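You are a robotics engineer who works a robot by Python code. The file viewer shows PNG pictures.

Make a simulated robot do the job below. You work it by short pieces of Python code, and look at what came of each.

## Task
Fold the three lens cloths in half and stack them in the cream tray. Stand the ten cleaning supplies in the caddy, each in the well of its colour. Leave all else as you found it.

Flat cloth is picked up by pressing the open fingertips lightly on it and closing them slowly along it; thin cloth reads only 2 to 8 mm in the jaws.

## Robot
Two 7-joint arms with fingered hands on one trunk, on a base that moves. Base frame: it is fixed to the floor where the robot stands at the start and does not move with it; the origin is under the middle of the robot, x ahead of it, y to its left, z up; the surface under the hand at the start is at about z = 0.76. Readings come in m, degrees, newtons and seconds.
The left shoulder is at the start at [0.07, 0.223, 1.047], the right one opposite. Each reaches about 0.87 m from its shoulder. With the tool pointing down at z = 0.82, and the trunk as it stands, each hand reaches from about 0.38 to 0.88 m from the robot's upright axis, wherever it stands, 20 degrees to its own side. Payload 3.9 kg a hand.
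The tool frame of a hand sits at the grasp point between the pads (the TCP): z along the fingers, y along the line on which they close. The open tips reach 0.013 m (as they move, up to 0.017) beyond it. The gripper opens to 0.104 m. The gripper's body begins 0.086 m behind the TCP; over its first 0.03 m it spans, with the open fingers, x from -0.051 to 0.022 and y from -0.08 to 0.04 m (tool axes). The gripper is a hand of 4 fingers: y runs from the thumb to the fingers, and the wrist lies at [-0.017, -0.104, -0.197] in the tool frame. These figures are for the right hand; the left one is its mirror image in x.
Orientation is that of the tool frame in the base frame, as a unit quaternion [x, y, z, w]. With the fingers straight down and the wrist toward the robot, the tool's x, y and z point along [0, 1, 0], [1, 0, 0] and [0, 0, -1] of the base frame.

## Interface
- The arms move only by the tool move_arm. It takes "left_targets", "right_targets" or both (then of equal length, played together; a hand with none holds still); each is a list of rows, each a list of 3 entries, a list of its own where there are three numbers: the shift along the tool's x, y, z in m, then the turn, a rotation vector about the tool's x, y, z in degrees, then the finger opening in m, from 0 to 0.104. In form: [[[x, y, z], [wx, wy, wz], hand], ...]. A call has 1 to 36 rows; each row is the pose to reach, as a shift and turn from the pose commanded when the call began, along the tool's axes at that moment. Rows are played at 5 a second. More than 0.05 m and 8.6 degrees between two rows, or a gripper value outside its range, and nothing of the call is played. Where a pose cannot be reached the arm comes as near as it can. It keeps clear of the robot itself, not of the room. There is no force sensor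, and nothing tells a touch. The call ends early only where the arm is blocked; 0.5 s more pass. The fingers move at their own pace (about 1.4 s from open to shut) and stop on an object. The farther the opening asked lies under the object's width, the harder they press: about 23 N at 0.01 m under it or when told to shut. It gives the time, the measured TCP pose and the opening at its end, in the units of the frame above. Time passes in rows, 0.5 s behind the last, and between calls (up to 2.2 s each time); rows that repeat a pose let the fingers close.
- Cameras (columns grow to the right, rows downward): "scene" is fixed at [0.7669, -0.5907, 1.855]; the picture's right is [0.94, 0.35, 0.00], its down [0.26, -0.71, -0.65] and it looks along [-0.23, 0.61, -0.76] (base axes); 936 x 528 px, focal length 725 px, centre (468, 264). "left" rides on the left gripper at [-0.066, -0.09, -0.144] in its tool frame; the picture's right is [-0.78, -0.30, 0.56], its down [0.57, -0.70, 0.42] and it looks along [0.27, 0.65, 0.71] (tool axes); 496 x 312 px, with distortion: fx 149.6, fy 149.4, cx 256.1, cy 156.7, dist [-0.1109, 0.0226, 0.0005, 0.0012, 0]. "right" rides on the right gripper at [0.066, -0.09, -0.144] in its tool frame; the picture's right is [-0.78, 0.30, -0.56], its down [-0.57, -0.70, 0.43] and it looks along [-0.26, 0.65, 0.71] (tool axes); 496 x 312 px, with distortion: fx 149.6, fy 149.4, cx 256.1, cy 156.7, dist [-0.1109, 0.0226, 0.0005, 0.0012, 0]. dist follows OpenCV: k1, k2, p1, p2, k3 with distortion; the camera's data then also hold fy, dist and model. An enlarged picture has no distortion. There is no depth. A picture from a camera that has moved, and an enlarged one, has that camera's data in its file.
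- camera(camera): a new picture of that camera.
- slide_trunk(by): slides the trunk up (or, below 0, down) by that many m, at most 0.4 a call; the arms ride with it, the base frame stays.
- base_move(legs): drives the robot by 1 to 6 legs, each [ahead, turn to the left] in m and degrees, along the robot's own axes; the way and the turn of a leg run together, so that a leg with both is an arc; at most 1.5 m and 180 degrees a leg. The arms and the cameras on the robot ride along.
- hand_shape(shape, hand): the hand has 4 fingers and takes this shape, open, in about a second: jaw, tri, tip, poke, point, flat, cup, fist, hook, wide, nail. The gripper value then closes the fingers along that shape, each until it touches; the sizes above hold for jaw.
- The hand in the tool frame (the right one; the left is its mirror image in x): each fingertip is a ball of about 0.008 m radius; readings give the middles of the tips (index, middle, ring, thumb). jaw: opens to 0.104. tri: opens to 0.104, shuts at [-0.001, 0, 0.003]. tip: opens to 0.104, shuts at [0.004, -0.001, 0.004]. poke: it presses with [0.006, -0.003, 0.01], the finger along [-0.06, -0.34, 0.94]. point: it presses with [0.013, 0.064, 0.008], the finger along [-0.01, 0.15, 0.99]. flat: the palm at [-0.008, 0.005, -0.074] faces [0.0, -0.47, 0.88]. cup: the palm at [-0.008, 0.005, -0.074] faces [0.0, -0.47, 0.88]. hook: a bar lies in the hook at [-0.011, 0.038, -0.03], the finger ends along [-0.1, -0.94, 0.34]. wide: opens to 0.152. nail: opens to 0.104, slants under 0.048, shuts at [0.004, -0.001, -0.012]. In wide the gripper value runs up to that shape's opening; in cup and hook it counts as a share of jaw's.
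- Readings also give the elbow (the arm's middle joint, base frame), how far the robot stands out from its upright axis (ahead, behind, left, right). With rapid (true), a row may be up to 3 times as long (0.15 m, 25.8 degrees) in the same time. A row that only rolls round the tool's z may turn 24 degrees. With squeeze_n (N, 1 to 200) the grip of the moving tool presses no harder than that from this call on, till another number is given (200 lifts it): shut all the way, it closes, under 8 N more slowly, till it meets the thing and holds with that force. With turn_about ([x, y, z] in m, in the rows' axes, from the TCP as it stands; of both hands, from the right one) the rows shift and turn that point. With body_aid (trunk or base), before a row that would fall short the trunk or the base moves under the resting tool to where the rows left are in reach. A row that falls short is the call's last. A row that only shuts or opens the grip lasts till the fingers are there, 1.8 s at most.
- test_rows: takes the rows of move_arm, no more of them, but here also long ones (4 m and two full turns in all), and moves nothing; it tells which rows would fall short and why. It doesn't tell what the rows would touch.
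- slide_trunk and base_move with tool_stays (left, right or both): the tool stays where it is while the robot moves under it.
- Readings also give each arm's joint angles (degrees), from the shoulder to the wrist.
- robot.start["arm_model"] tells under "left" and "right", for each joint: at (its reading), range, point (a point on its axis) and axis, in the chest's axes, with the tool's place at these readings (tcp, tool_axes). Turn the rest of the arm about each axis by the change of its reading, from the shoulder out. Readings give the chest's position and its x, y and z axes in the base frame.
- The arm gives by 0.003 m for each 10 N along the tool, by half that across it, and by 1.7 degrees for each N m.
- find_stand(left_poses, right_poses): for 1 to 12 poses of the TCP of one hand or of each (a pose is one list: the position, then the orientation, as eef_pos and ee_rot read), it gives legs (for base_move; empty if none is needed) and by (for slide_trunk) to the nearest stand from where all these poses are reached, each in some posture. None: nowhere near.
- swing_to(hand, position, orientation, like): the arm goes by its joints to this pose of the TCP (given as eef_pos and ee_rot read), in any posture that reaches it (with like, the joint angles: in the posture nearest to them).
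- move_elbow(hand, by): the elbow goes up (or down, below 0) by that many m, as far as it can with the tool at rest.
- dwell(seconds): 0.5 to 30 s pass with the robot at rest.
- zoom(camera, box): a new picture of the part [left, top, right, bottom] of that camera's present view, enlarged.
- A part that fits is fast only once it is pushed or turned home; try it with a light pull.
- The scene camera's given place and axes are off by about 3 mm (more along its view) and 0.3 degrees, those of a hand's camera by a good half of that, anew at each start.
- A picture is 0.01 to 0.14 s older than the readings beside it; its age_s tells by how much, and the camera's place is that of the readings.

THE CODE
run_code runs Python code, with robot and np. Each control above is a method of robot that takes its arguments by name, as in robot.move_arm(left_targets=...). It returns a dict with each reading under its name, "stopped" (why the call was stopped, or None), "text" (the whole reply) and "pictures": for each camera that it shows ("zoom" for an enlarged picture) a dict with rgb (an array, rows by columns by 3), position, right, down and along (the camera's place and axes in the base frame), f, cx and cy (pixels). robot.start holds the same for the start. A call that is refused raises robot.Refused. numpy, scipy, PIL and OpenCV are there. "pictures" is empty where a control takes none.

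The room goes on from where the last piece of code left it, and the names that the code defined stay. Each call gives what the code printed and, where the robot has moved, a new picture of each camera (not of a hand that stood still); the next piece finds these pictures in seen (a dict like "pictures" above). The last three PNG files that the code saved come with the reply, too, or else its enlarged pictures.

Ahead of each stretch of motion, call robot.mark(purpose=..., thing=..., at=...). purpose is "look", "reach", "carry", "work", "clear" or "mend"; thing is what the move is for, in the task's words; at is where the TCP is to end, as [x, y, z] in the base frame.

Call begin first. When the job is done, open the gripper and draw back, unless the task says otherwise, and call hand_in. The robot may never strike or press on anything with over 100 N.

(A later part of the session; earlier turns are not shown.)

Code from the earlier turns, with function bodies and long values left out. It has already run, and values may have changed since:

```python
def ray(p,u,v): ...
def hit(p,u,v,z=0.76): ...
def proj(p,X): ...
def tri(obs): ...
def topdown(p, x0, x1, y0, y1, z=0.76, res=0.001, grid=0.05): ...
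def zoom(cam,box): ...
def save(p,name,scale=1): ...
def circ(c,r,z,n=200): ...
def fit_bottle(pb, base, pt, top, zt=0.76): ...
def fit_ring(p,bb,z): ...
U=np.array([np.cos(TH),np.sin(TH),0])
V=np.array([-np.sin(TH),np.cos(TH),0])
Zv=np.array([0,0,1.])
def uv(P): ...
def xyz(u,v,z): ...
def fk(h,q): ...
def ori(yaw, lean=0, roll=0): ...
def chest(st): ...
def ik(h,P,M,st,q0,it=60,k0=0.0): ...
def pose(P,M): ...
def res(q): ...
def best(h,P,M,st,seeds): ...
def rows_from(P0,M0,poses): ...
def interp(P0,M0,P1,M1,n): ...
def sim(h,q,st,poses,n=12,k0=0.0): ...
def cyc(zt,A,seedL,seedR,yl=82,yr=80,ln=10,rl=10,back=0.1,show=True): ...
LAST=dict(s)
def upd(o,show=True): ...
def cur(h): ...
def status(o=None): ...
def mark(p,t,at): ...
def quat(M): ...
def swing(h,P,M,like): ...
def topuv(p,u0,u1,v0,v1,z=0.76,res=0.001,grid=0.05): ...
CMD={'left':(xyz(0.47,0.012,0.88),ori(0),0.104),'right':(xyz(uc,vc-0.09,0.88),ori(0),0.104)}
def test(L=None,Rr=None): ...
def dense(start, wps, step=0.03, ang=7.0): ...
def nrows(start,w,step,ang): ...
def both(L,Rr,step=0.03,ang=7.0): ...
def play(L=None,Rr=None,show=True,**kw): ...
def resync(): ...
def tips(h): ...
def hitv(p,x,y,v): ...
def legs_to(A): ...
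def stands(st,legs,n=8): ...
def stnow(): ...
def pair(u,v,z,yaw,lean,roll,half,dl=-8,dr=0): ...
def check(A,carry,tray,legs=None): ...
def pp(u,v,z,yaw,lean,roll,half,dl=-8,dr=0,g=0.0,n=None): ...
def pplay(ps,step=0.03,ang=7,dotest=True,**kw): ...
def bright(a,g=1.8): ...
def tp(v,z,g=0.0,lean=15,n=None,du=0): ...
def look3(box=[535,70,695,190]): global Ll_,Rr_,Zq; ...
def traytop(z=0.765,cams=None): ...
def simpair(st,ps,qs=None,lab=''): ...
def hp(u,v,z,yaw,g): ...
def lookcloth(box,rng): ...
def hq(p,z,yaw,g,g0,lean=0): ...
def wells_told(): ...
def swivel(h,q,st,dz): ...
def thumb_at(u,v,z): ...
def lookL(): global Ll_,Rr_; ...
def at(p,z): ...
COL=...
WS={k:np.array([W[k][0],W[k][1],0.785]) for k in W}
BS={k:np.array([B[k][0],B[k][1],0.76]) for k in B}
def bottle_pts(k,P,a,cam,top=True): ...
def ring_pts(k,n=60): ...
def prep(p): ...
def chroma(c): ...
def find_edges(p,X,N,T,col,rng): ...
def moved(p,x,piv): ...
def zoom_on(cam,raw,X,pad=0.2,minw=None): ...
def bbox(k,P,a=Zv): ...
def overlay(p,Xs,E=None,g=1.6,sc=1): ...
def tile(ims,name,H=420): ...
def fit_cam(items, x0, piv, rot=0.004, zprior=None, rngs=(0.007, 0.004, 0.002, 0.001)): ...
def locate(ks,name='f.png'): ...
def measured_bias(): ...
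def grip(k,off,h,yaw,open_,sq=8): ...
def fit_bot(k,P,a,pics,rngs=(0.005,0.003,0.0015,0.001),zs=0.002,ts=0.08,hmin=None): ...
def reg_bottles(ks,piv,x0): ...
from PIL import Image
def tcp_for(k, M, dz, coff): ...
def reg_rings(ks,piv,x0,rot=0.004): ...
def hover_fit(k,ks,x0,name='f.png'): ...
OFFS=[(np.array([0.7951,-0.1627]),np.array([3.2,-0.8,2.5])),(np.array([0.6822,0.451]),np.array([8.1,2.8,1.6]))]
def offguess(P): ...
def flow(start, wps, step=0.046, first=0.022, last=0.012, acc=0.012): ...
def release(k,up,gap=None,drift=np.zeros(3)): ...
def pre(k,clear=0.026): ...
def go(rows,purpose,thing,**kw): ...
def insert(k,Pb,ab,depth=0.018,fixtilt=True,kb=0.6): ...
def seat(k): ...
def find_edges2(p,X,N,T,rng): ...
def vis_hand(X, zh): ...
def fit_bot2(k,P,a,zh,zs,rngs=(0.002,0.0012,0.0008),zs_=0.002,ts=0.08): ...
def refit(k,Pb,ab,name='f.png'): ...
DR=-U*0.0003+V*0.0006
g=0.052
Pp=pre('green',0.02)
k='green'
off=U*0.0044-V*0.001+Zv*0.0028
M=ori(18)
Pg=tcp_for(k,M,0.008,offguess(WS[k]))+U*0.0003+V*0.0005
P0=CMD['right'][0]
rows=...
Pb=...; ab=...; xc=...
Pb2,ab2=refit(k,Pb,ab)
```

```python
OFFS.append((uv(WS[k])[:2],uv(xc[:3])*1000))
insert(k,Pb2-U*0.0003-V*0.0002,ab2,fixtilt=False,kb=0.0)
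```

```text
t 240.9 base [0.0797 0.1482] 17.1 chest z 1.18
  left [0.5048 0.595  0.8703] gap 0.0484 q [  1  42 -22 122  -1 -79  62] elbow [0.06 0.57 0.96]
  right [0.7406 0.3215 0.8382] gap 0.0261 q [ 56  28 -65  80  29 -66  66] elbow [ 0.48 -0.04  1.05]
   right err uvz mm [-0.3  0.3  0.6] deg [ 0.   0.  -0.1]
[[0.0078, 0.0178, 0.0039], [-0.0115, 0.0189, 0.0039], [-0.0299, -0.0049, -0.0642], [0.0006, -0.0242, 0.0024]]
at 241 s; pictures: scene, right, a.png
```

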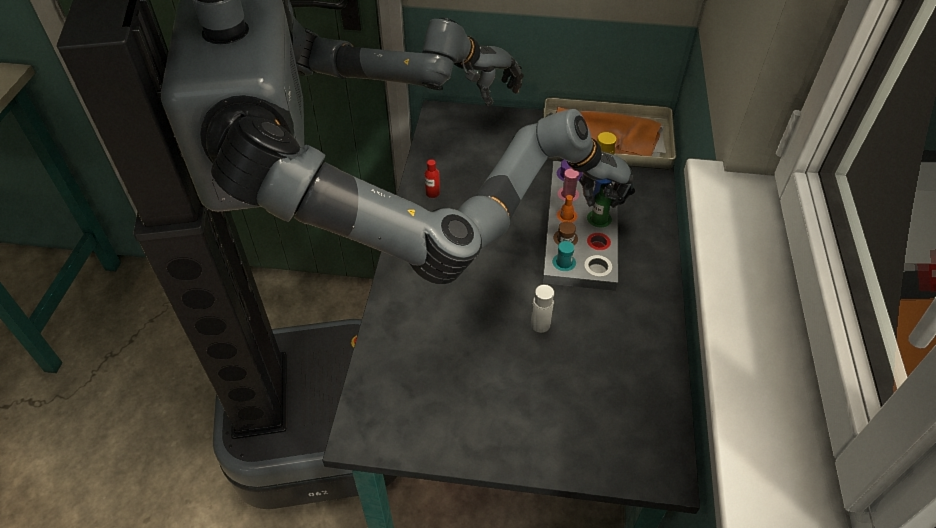

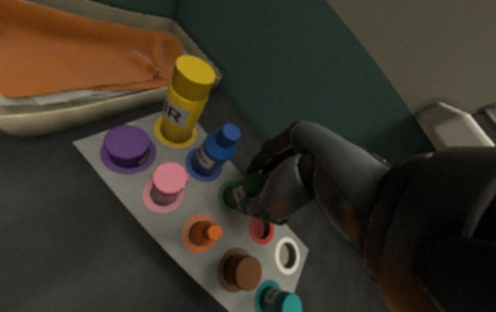

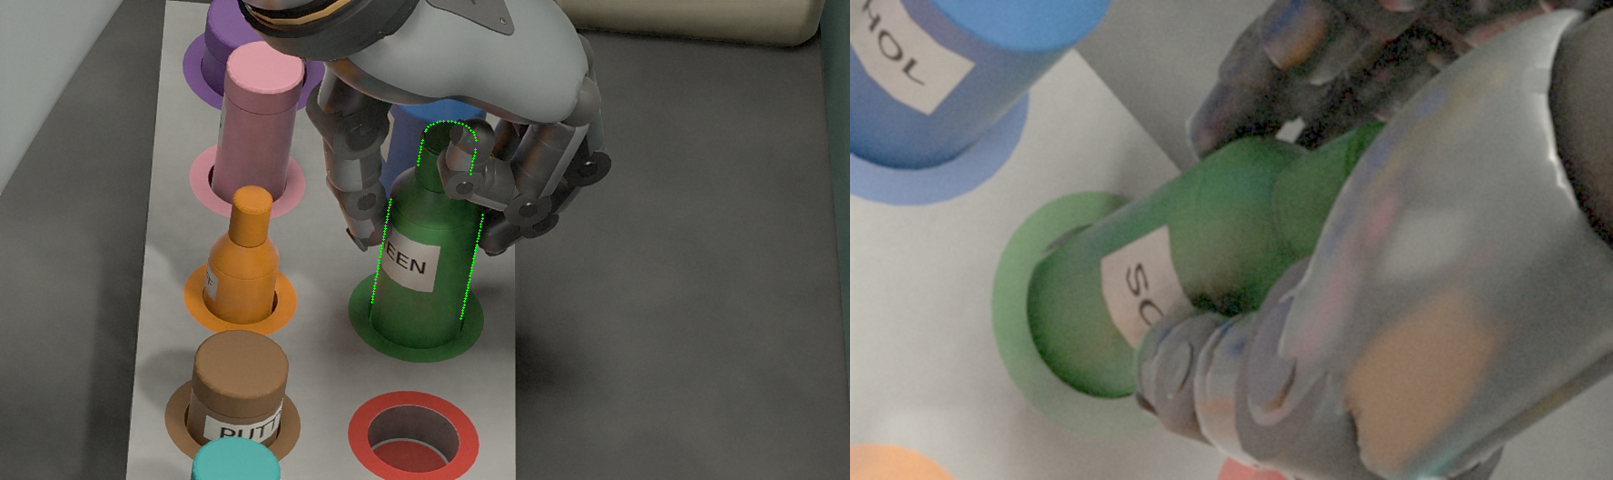

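```python
g=0.049;Pp=pre('red',0.022);Pc,Mc,_=CMD['right'];st=(Pc+Zv*0.06,Mc,g)
def wpr(yw): return [(xyz(0.70,0.325,0.908),ori(18+(yw-18)*0.1),g),(xyz(0.55,0.345,0.905),ori(18+(yw-18)*0.55),g),(Pp+Zv*0.016+U*0.03-V*0.006,ori(yw-6),g),(Pp,ori(yw),g)]
for yw in (60,70,80):
    rows=flow(st,wpr(yw),step=0.04)
    o=robot.test_rows(right_targets=rows_from(Pc,Mc,[st]+rows+[(Pp-Zv*0.056,ori(yw),g)]));print(yw,len(rows),o['text'][:400])
    q,w,E=sim('right',np.array(LAST['right_joint angles'],float),stnow(),[(r[0],r[1]) for r in rows],n=2);print(q.round(),w,uv(E[-1]).round(2))
    M=ori(yw);print('wrist',uv(Pp+M@np.array([-0.017,-0.104,-0.197])).round(3),'cam',uv(Pp+M@np.array([0.066,-0.09,-0.144])).round(3))
print(uv(LAST['chest position']),{k_:v for k_,v in LAST.items() if 'stands' in k_ or 'ahead' in k_})
```

```text
60 11 every row is in reach
right fingertips at the last pose, as now bent (base frame): [[0.289, 0.47, 0.81], [0.308, 0.466, 0.81], [0.319, 0.437, 0.878], [0.284, 0.428, 0.811]]
[ 49.  28. -81. 127.  18. -78.  64.] 0.00016809564978320193 [ 0.44 -0.15  1.02]
wrist [0.348 0.276 1.067] cam [0.283 0.33  1.014]
70 11 every row is in reach
right fingertips at the last pose, as now bent (base frame): [[0.286, 0.47, 0.81], [0.305, 0.468, 0.81], [0.321, 0.442, 0.878], [0.289, 0.427, 0.811]]
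[ 49.  31. -80. 128.  24. -72.  53.] 0.00016415261888124948 [ 0.44 -0.16  1.02]
wrist [0.365 0.272 1.067] cam [0.292 0.313 1.014]
80 11 every row is in reach
right fingertips at the last pose, as now bent (base frame): [[0.283, 0.468, 0.81], [0.302, 0.47, 0.81], [0.322, 0.447, 0.878], [0.293, 0.427, 0.811]]
[ 50.  33. -78. 128.  31. -66.  42.] 0.0001604487256582654 [ 0.44 -0.17  1.03]
wrist [0.383 0.27  1.067] cam [0.304 0.298 1.014]
[0.0791 0.1476 1.18  ] {'stands out': [0.74, 0.24, 0.49, 0.37]}
at 241 s; pictures: scene
```

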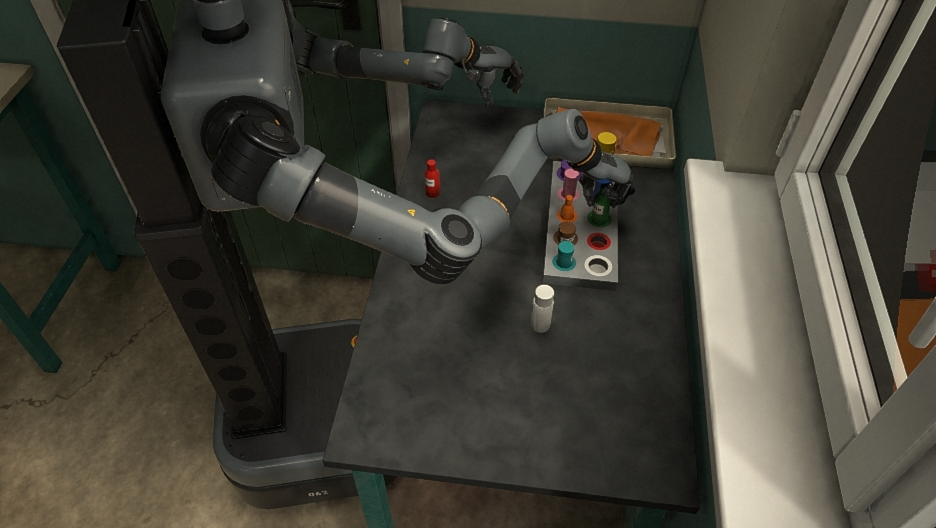

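```python
release('green',0.06,gap=0.047)
rows=flow(CMD['right'],wpr(72),step=0.04)
go(rows,'reach','red cleaning supply')
raw,x,_=reg_rings(['white','red','teal','brown'],BS['red'],np.r_[offguess(BS['red']),np.radians([-0.1,-0.4,-0.55])])
z_=zoom_on('right',raw,bbox('red',BS['red']-offguess(BS['red'])))
x0=np.r_[offguess(BS['red']),0,0,0];x,n,e=fit_cam([(z_,lambda c:bottle_pts('red',BS['red'],Zv,c),COL['red'])],x0,BS['red'],rot=0.002,zprior=0.0005);off=x[:3];print(uv(off)*1000,n,e)
q=moved(z_,x,BS['red']);Image.fromarray(overlay(q,[bottle_pts('red',BS['red'],Zv,q['position'])[0]])).save('f.png')
```

```text
t 245.9 base [0.0797 0.1482] 17.1 chest z 1.1794
  left [0.5046 0.595  0.8704] gap 0.0484 q [  1  42 -22 122  -1 -79  62] elbow [0.06 0.57 0.96]
  right [0.3837 0.3751 0.8704] gap 0.0476 q [ 50  31 -80 128  26 -70  52] elbow [ 0.47 -0.06  1.03]
   right err uvz mm [-1.   0.   0.8] deg [ 0.2 -0.  -0.2]
reg [5.3 4.9 3. ] [-0.05 -0.33 -0.53] [31, 34, 31, 46] 0.11
[8.5 4.  1.5] [63] 0.13250598922668683
at 246 s; pictures: scene, right, f.png
```

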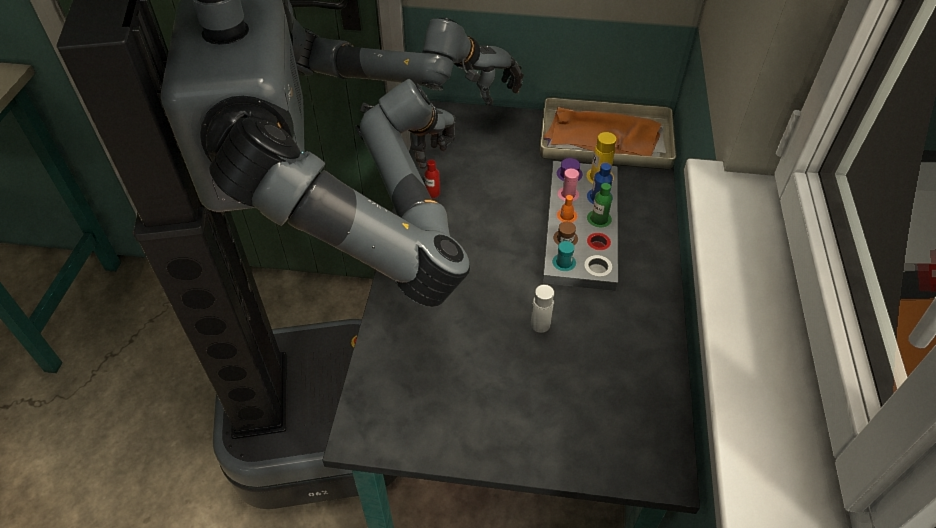

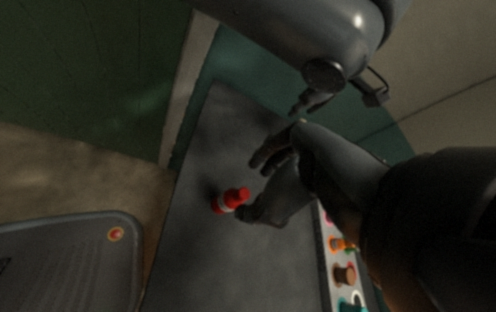

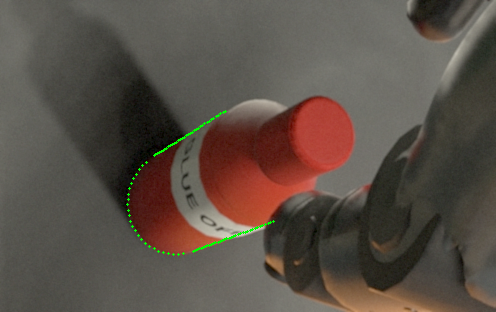

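```python
k='red';OFFS.append((uv(BS[k])[:2],uv(off)*1000))
grip(k,off,0.056,72,0.049,sq=10)
assert 0.017<LAST['right_finger_gap']<0.034
M=ori(15);Pg=tcp_for(k,M,0.008,offguess(WS[k]))+U*0.0005;P0=CMD['right'][0]
rows=flow(CMD['right'],[(P0+Zv*0.032+U*0.01-V*0.003,ori(70),0),(xyz(0.53,0.315,0.893),ori(46),0),(xyz(0.67,0.263,0.903),ori(22),0),(Pg-U*0.014+Zv*0.043,ori(16),0),(Pg+Zv*0.018,M,0),(Pg,M,0)],first=0.015,last=0.008,step=0.042)
print(np.array([uv(r[0]) for r in rows]).round(3))
go(rows,'carry',k+' cleaning supply')
Pb,ab,xc=hover_fit(k,['red','white','orange','brown','pink','teal'],np.r_[offguess(WS[k]),np.radians([-0.2,-0.3,-0.55])],'e.png')
Pb2,ab2=refit(k,Pb,ab)
```

```text
t 248.3 base [0.0797 0.1482] 17.1 chest z 1.1794
  left [0.5046 0.595  0.8703] gap 0.0484 q [  1  42 -22 122  -1 -79  62] elbow [0.06 0.57 0.96]
  right [0.3829 0.3727 0.8139] gap 0.0238 q [ 46  31 -84 122  18 -64  51] elbow [ 0.45 -0.07  1.01]
   right err uvz mm [-0.8  0.3  0.2] deg [ 0.2  0.1 -0. ]
[[0.0081, 0.0177, 0.0042], [-0.0111, 0.0182, 0.0038], [-0.0297, -0.0076, -0.0551], [-0.0001, -0.0231, 0.0025]]
[[0.387 0.372 0.828]
 [0.397 0.368 0.85 ]
 [0.427 0.357 0.868]
 [0.461 0.343 0.88 ]
 [0.497 0.328 0.888]
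 [0.534 0.314 0.893]
 [0.57  0.298 0.897]
 [0.606 0.282 0.9  ]
 [0.643 0.269 0.902]
 [0.681 0.262 0.902]
 [0.719 0.258 0.894]
 [0.74  0.258 0.873]
 [0.741 0.258 0.854]
 [0.741 0.258 0.847]]
t 251.5 base [0.0797 0.1482] 17.1 chest z 1.1799
  left [0.5048 0.595  0.8702] gap 0.0484 q [  1  42 -22 122  -1 -79  62] elbow [0.06 0.57 0.96]
  right [0.7421 0.258  0.847 ] gap 0.0218 q [ 51  38 -62  90  29 -68  67] elbow [ 0.48 -0.09  1.05]
   right err uvz mm [0.8 0.5 0.2] deg [ 0.1  0.1 -0.1]
reg [6.8 0.9 1.8] [-0.1  -0.3  -0.54] [19, 46, 31, 27, 48, 27] 0.11
foot - expected mm [-1.3  0.6  0.6] foot - well [-0.2  0.7  9. ] tilt uv deg [ 0.7 -0.8] [32, 77] 0.1
foot - well [-0.2  1.   8.7] tilt [ 0.9 -1.1] [38, 59] 0.09 83
foot - well [-0.1  1.   8.6] tilt [ 0.7 -1. ] [33, 59] 0.11 72
foot - well [-0.1  0.9  8.7] tilt [ 0.7 -0.9] [34, 39] 0.11 63
at 252 s; pictures: scene, right, e.png, f.png
```

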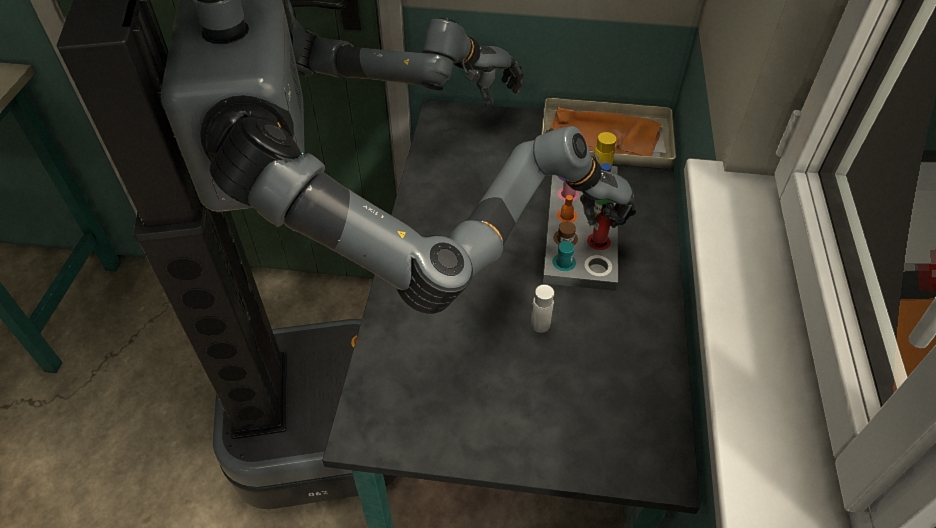

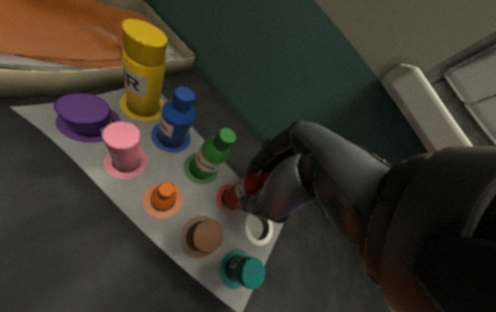

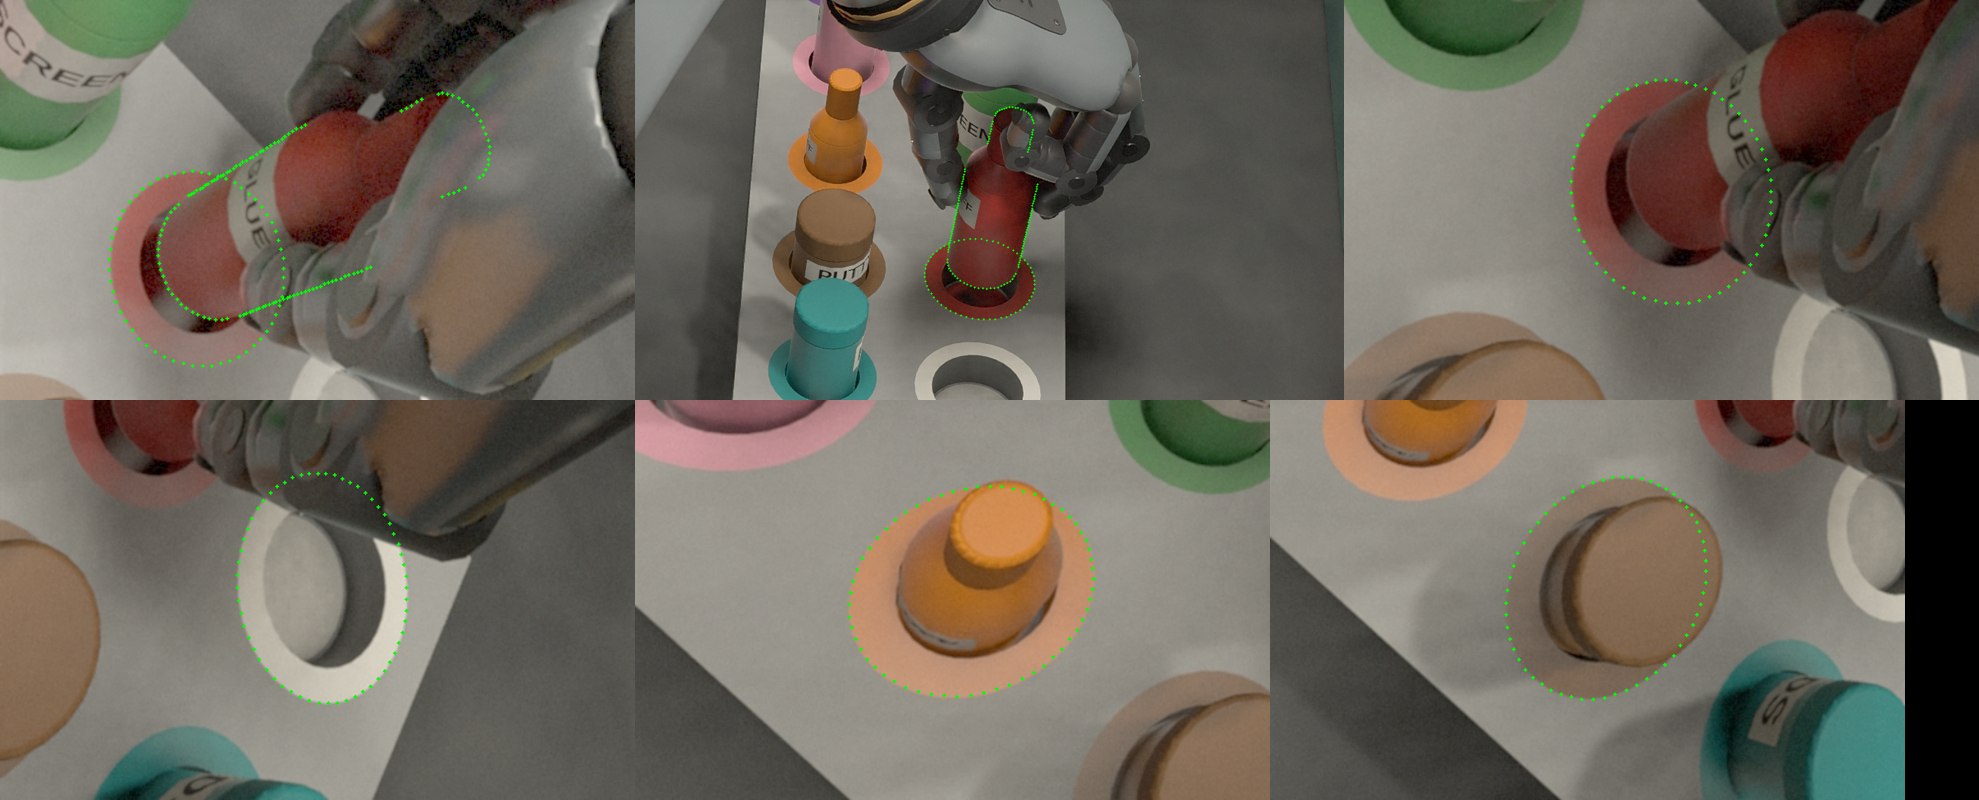

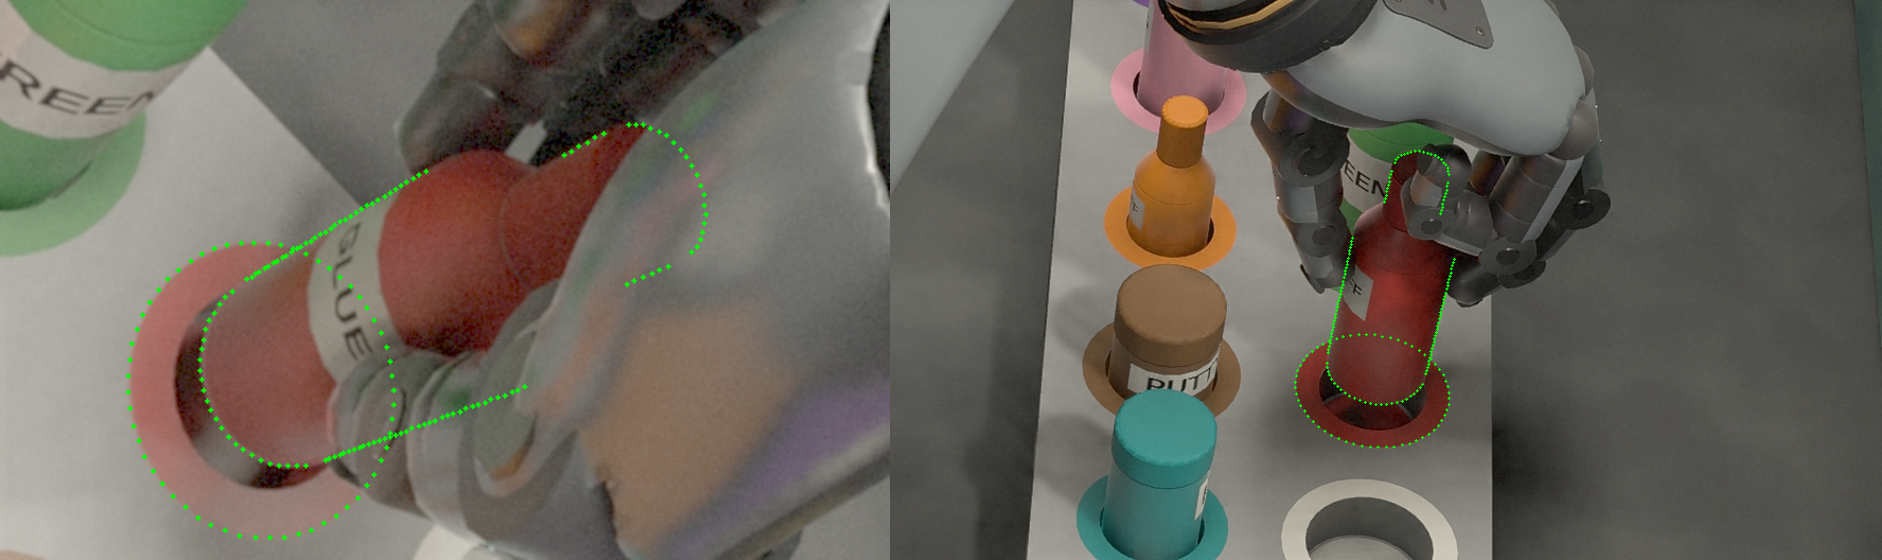

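```python
OFFS.append((uv(WS[k])[:2],uv(xc[:3])*1000))
insert(k,Pb2-U*0.0006,ab2,fixtilt=False,kb=0.0)
```

```text
t 252.9 base [0.0797 0.1482] 17.1 chest z 1.18
  left [0.5047 0.595  0.8703] gap 0.0484 q [  1  42 -22 122  -1 -79  62] elbow [0.06 0.57 0.96]
  right [0.7417 0.2572 0.8207] gap 0.0218 q [ 49  37 -63  88  27 -65  68] elbow [ 0.47 -0.09  1.04]
   right err uvz mm [-0.5  0.7  0.6] deg [ 0.   0.3 -0.1]
[[0.0081, 0.0177, 0.0042], [-0.0111, 0.0182, 0.0038], [-0.0301, -0.0051, -0.0646], [0.001, -0.0221, 0.003]]
at 253 s; pictures: scene, right, a.png
```

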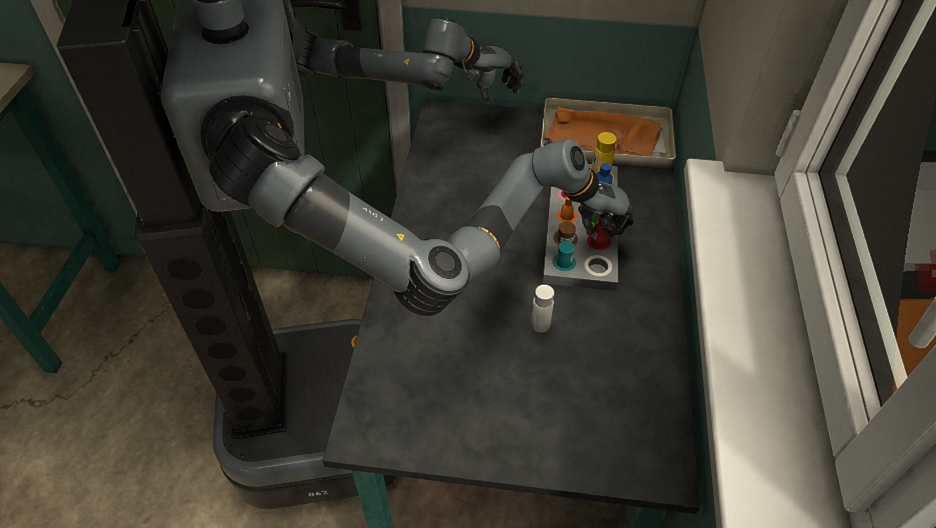

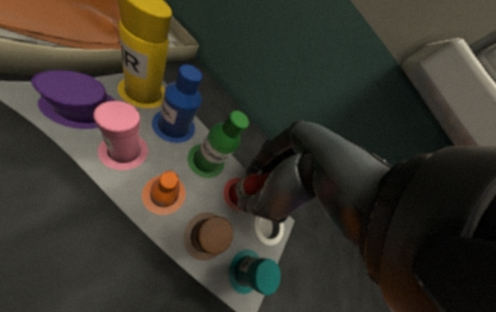

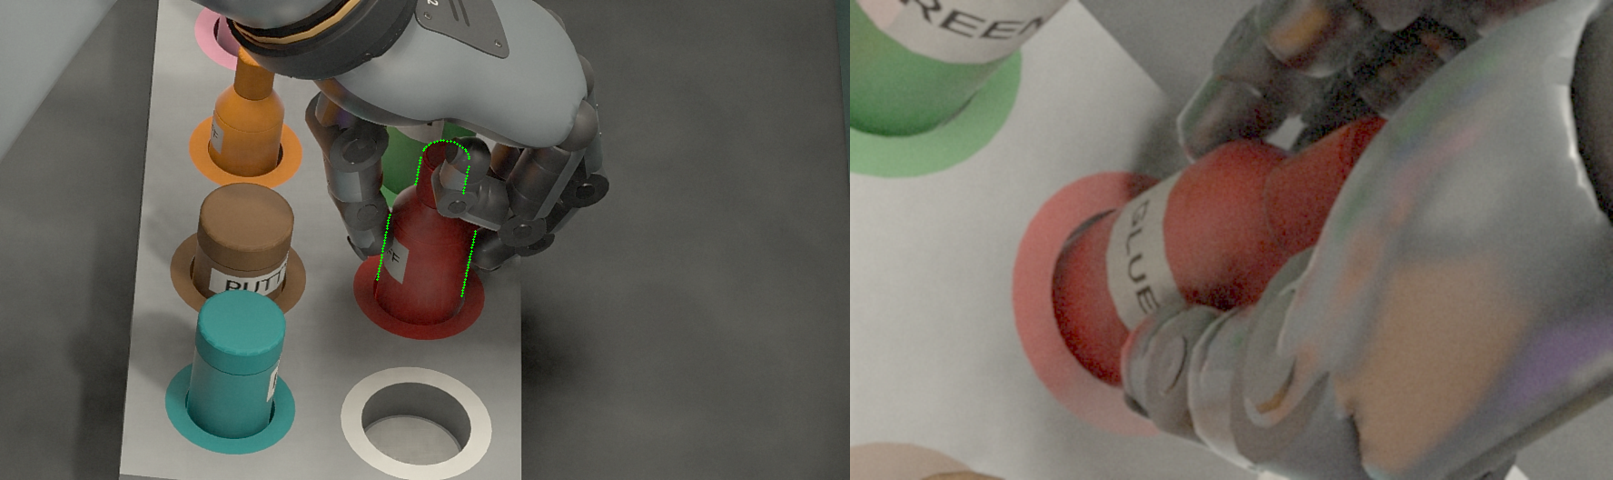

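```python
release('red',0.056,gap=0.045)
g=0.054;Pp=pre('white',0.026)
rows=flow(CMD['right'],[(xyz(0.725,0.22,0.892),ori(15),g),(xyz(0.68,0.13,0.899),ori(14),g),(Pp+Zv*0.01+V*0.014+U*0.007,ori(12),g),(Pp,ori(12),g)],step=0.04)
go(rows,'reach','white cleaning supply')
z_=zoom_on('right',robot.camera(camera='right')['pictures']['right'],bbox('white',BS['white']-offguess(BS['white'])))
x0=np.r_[offguess(BS['white']),0,0,0];x,n,e=fit_cam([(z_,lambda c:bottle_pts('white',BS['white'],Zv,c),COL['white'])],x0,BS['white'],rot=0.002,zprior=0.0005,rngs=(0.004,0.002,0.001));off=x[:3];print(uv(x0[:3])*1000,uv(off)*1000,n,e)
q=moved(z_,x,BS['white']);Image.fromarray(overlay(q,[bottle_pts('white',BS['white'],Zv,q['position'])[0]])).save('f.png')
```

```text
t 257.3 base [0.0797 0.1483] 17.1 chest z 1.1801
  left [0.5046 0.5948 0.8704] gap 0.0484 q [  1  42 -22 122  -1 -78  62] elbow [0.06 0.57 0.96]
  right [0.6411 0.0551 0.8845] gap 0.053 q [ 22  81 -46 132  30 -62  74] elbow [ 0.37 -0.29  1.13]
   right err uvz mm [-0.1 -0.2  1.2] deg [-0.3  0.2 -0.2]
[5.6 0.7 1.9] [ 6.1  0.4 -1. ] [163] 0.10405001070844853
at 257 s; pictures: scene, right, f.png
```

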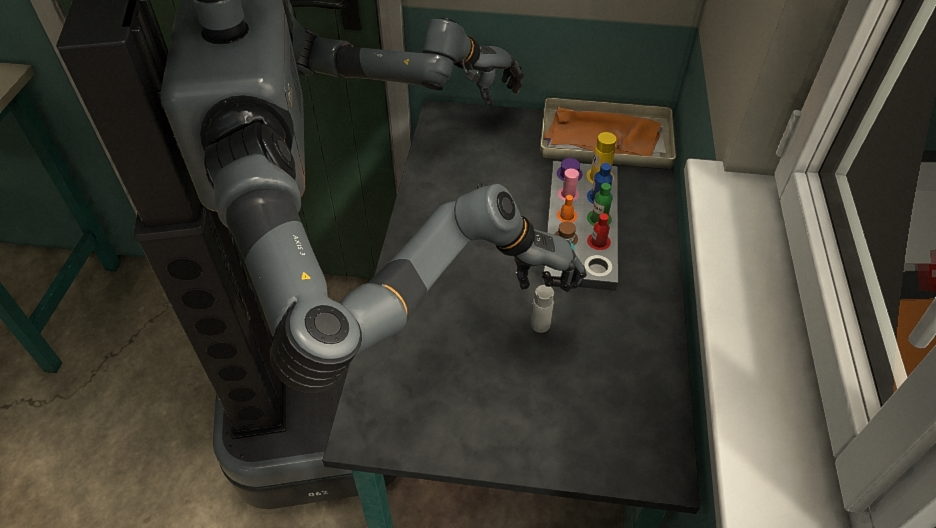

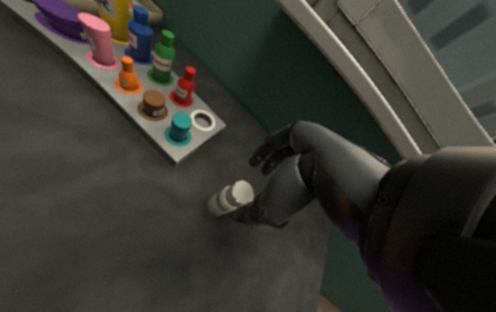

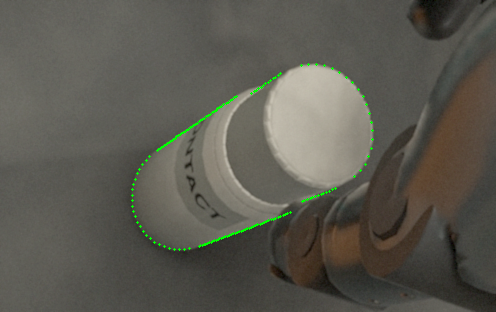

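```python
k='white';off=U*0.0052+V*0.0008+Zv*0.0017
grip(k,off,0.072,12,0.054,sq=10)
assert 0.022<LAST['right_finger_gap']<0.038
M=ori(14);Pg=tcp_for(k,M,0.008,offguess(WS[k]))+U*0.0007;P0=CMD['right'][0]
rows=flow(CMD['right'],[(P0+Zv*0.026+U*0.008+V*0.005,ori(12),0),(xyz(0.70,0.105,0.882),ori(13),0),(Pg-V*0.024-U*0.006+Zv*0.014,M,0),(Pg,M,0)],first=0.015,last=0.008,step=0.04)
go(rows,'carry',k+' cleaning supply')
Pb,ab,xc=hover_fit(k,['teal','brown','orange','pink','red','green'],np.r_[offguess(WS[k]),np.radians([-0.2,-0.3,-0.55])],'e.png')
Pb2,ab2=refit(k,Pb,ab)
```

```text
t 259.7 base [0.0797 0.1482] 17.1 chest z 1.1799
  left [0.5047 0.5948 0.8703] gap 0.0484 q [  1  42 -22 122  -1 -79  62] elbow [0.06 0.57 0.96]
  right [0.6405 0.056  0.8291] gap 0.0296 q [ 20  75 -51 126  22 -59  76] elbow [ 0.37 -0.28  1.1 ]
   right err uvz mm [-0.6  0.2 -0. ] deg [-0.1  0.1 -0.1]
[[0.0091, 0.0208, 0.0051], [-0.0112, 0.0209, 0.0041], [-0.0296, -0.007, -0.0561], [0.0001, -0.025, 0.0033]]
t 261.7 base [0.0797 0.1482] 17.1 chest z 1.1797
  left [0.5046 0.5948 0.8705] gap 0.0484 q [  1  42 -22 122  -1 -79  62] elbow [0.06 0.57 0.96]
  right [0.7414 0.195  0.8629] gap 0.0269 q [ 46  49 -58 100  31 -68  66] elbow [ 0.46 -0.15  1.06]
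   right err uvz mm [0.  1.1 0.8] deg [-0.2 -0.1 -0.1]
reg [5.8 0.4 1.1] [ 0.04 -0.17 -0.65] [5, 19, 55, 46, 42, 43] 0.13
foot - expected mm [-2.   1.9 -0.1] foot - well [-1.6  2.2  8.2] tilt uv deg [ 1.  -1.7] [50, 99] 0.37
foot - well [-0.8  1.8  6.6] tilt [ 0.8 -1.1] [56, 64] 0.11 88
foot - well [-0.5  1.7  8. ] tilt [ 0.4 -1.1] [37, 68] 0.07 84
foot - well [-0.5  1.8  7.9] tilt [ 0.4 -1.2] [41, 72] 0.08 85
at 262 s; pictures: scene, right, e.png, f.png
```

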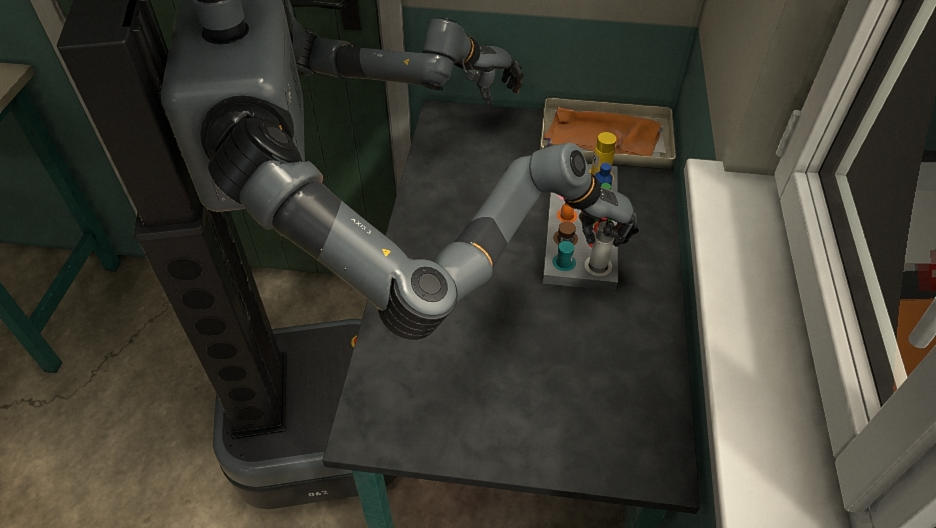

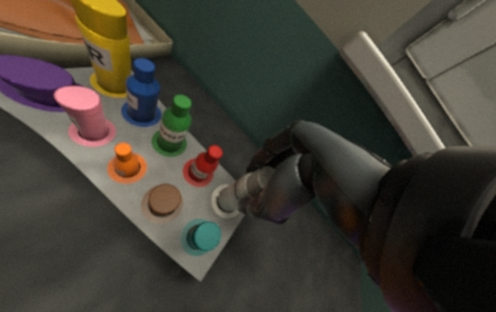

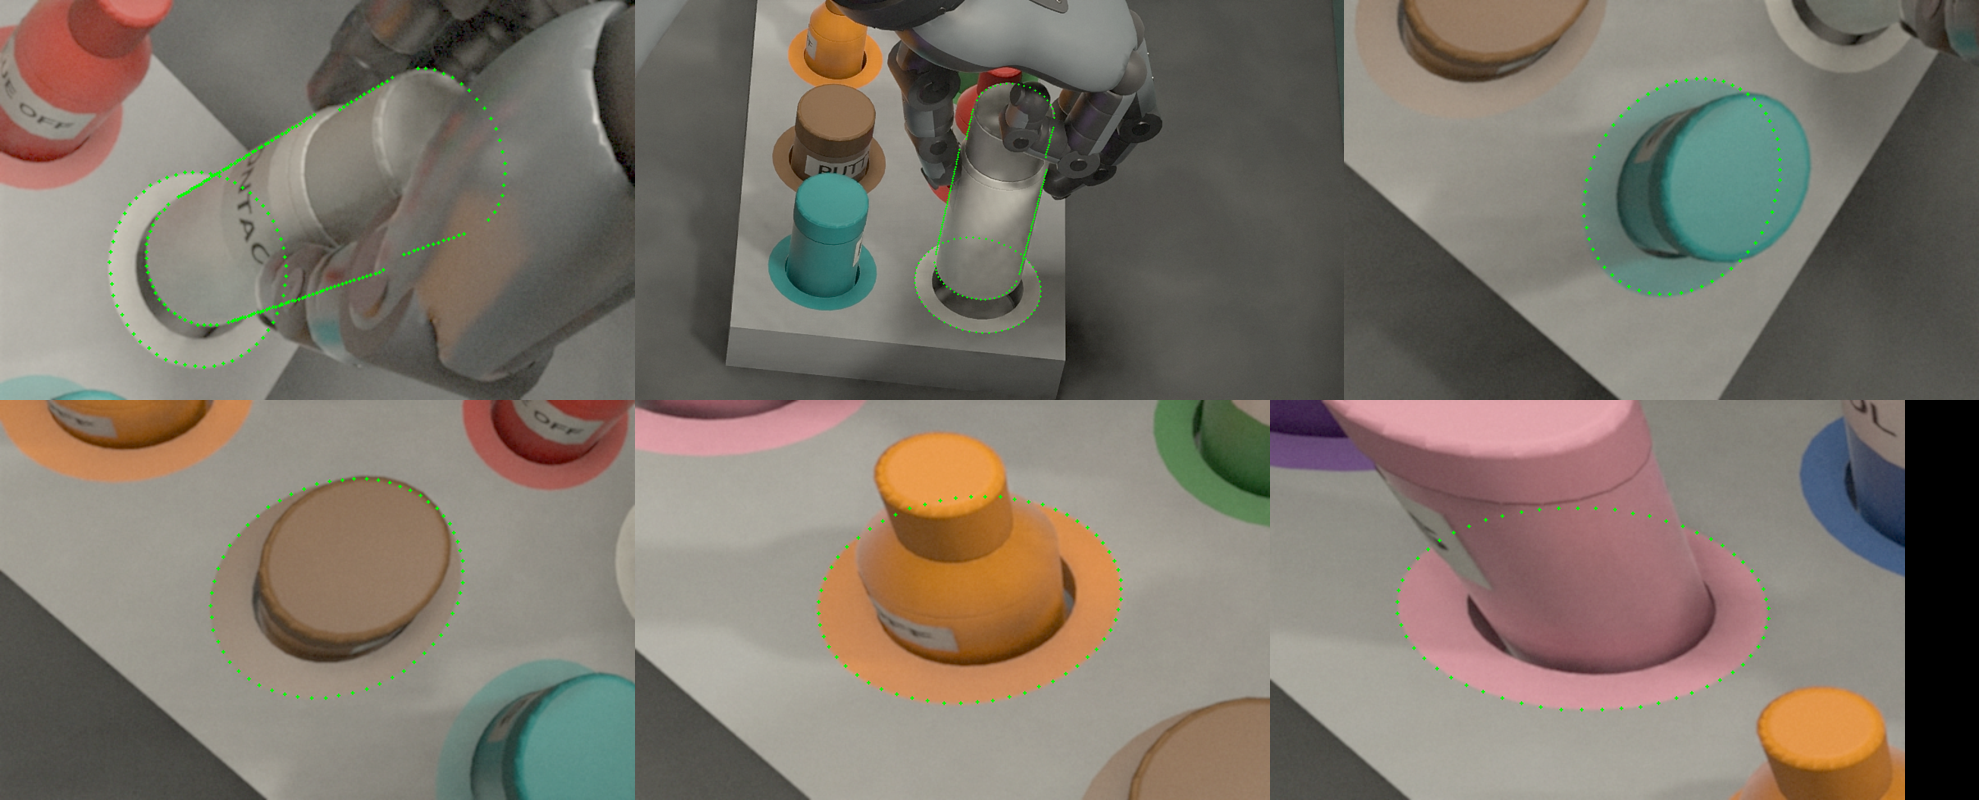

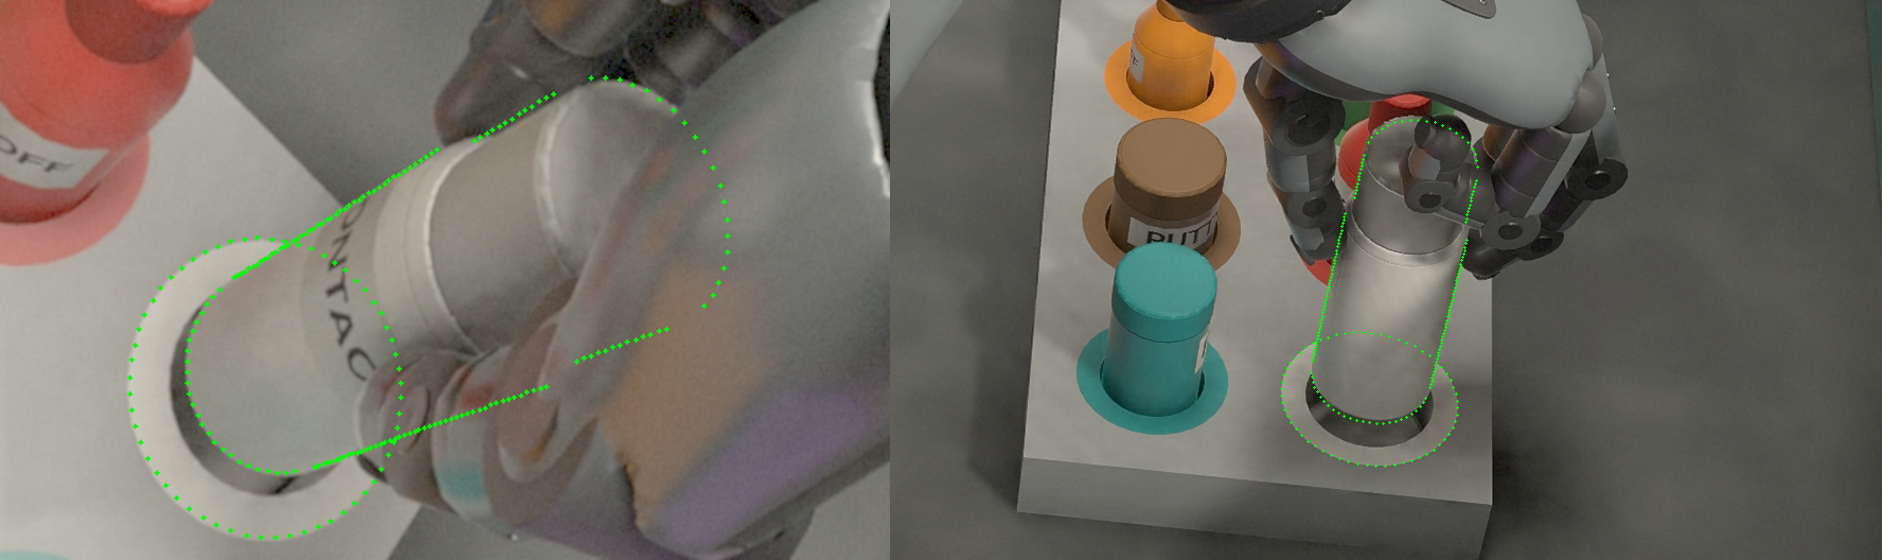

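```python
insert(k,WS[k]-U*0.0008+V*0.0014+Zv*0.0079,ab2,fixtilt=False,kb=0.0)
```

```text
t 263.2 base [0.0797 0.1483] 17.1 chest z 1.1797
  left [0.5043 0.5948 0.8706] gap 0.0484 q [  1  42 -22 122  -1 -79  62] elbow [0.06 0.57 0.96]
  right [0.7419 0.1927 0.8372] gap 0.0269 q [ 44  47 -59  98  28 -65  66] elbow [ 0.46 -0.15  1.05]
   right err uvz mm [-0.3  0.2  1. ] deg [-0.3  0.  -0.1]
[[0.0091, 0.0208, 0.0051], [-0.0112, 0.0209, 0.0041], [-0.0297, -0.0057, -0.0645], [0.0001, -0.025, 0.0033]]
at 263 s; pictures: scene, right, a.png
```

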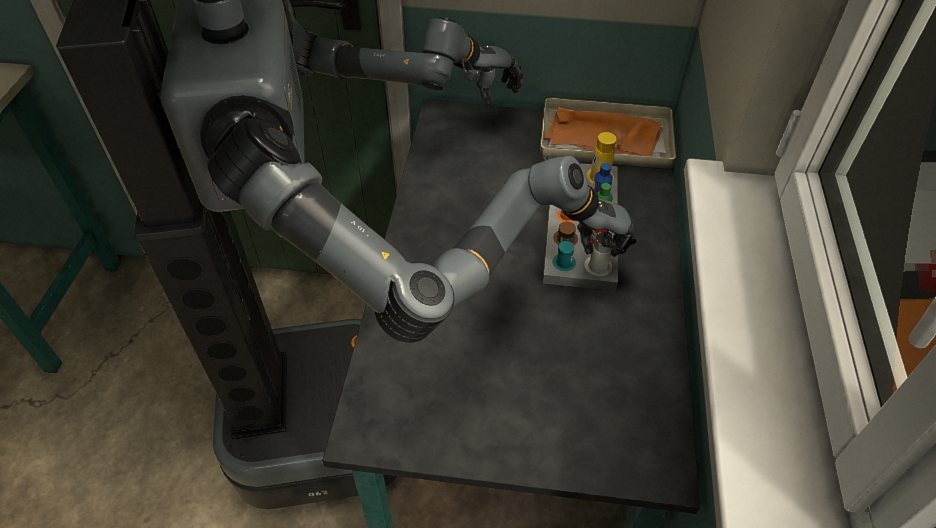

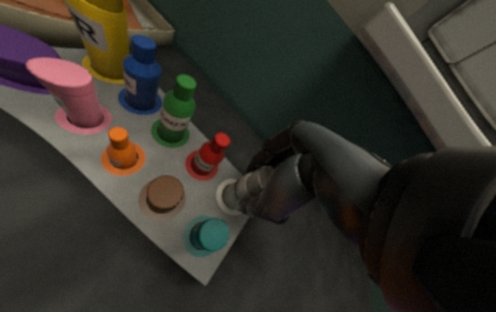

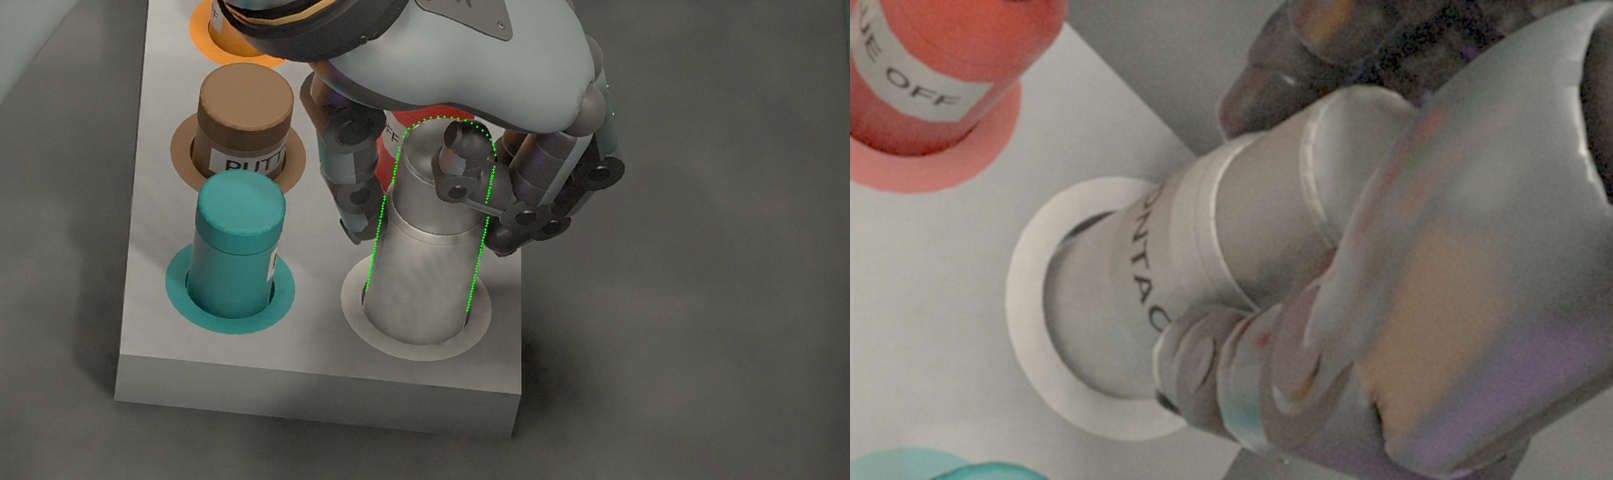

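```python
Pc,Mc,_=CMD['right'];g=0.05
rows=[(Pc,Mc,g),(Pc+Zv*0.008,Mc,g)]+flow((Pc+Zv*0.008,Mc,g),[(Pc+Zv*0.055,Mc,g),(xyz(0.71,0.15,0.925),ori(14),0.08),(xyz(0.61,0.03,0.93),ori(14),0.08)],step=0.04,last=0.015)
go(rows,'clear','white cleaning supply')
Za=zoom('scene',[470,125,750,295]);Zb=zoom('scene',[532,88,688,176])
save(bright(Za['rgb'],1.3),'a.png');save(bright(Zb['rgb'],1.4),'b.png')
rawL=robot.camera(camera='left')['pictures']['left'];save(bright(rawL['rgb'],2),'c.png',2)
```

```text
t 267.0 base [0.0797 0.1483] 17.1 chest z 1.1794
  left [0.5045 0.5947 0.8705] gap 0.0484 q [  1  42 -22 122  -1 -79  62] elbow [0.06 0.57 0.96]
  right [0.6092 0.0302 0.9302] gap 0.0815 q [ 15  98 -36 142  40 -56  76] elbow [ 0.34 -0.31  1.21]
   right err uvz mm [-0.8  0.2  0.2] deg [ 0.1  0.1 -0. ]
at 267 s; pictures: scene, right, a.png, b.png, c.png
```

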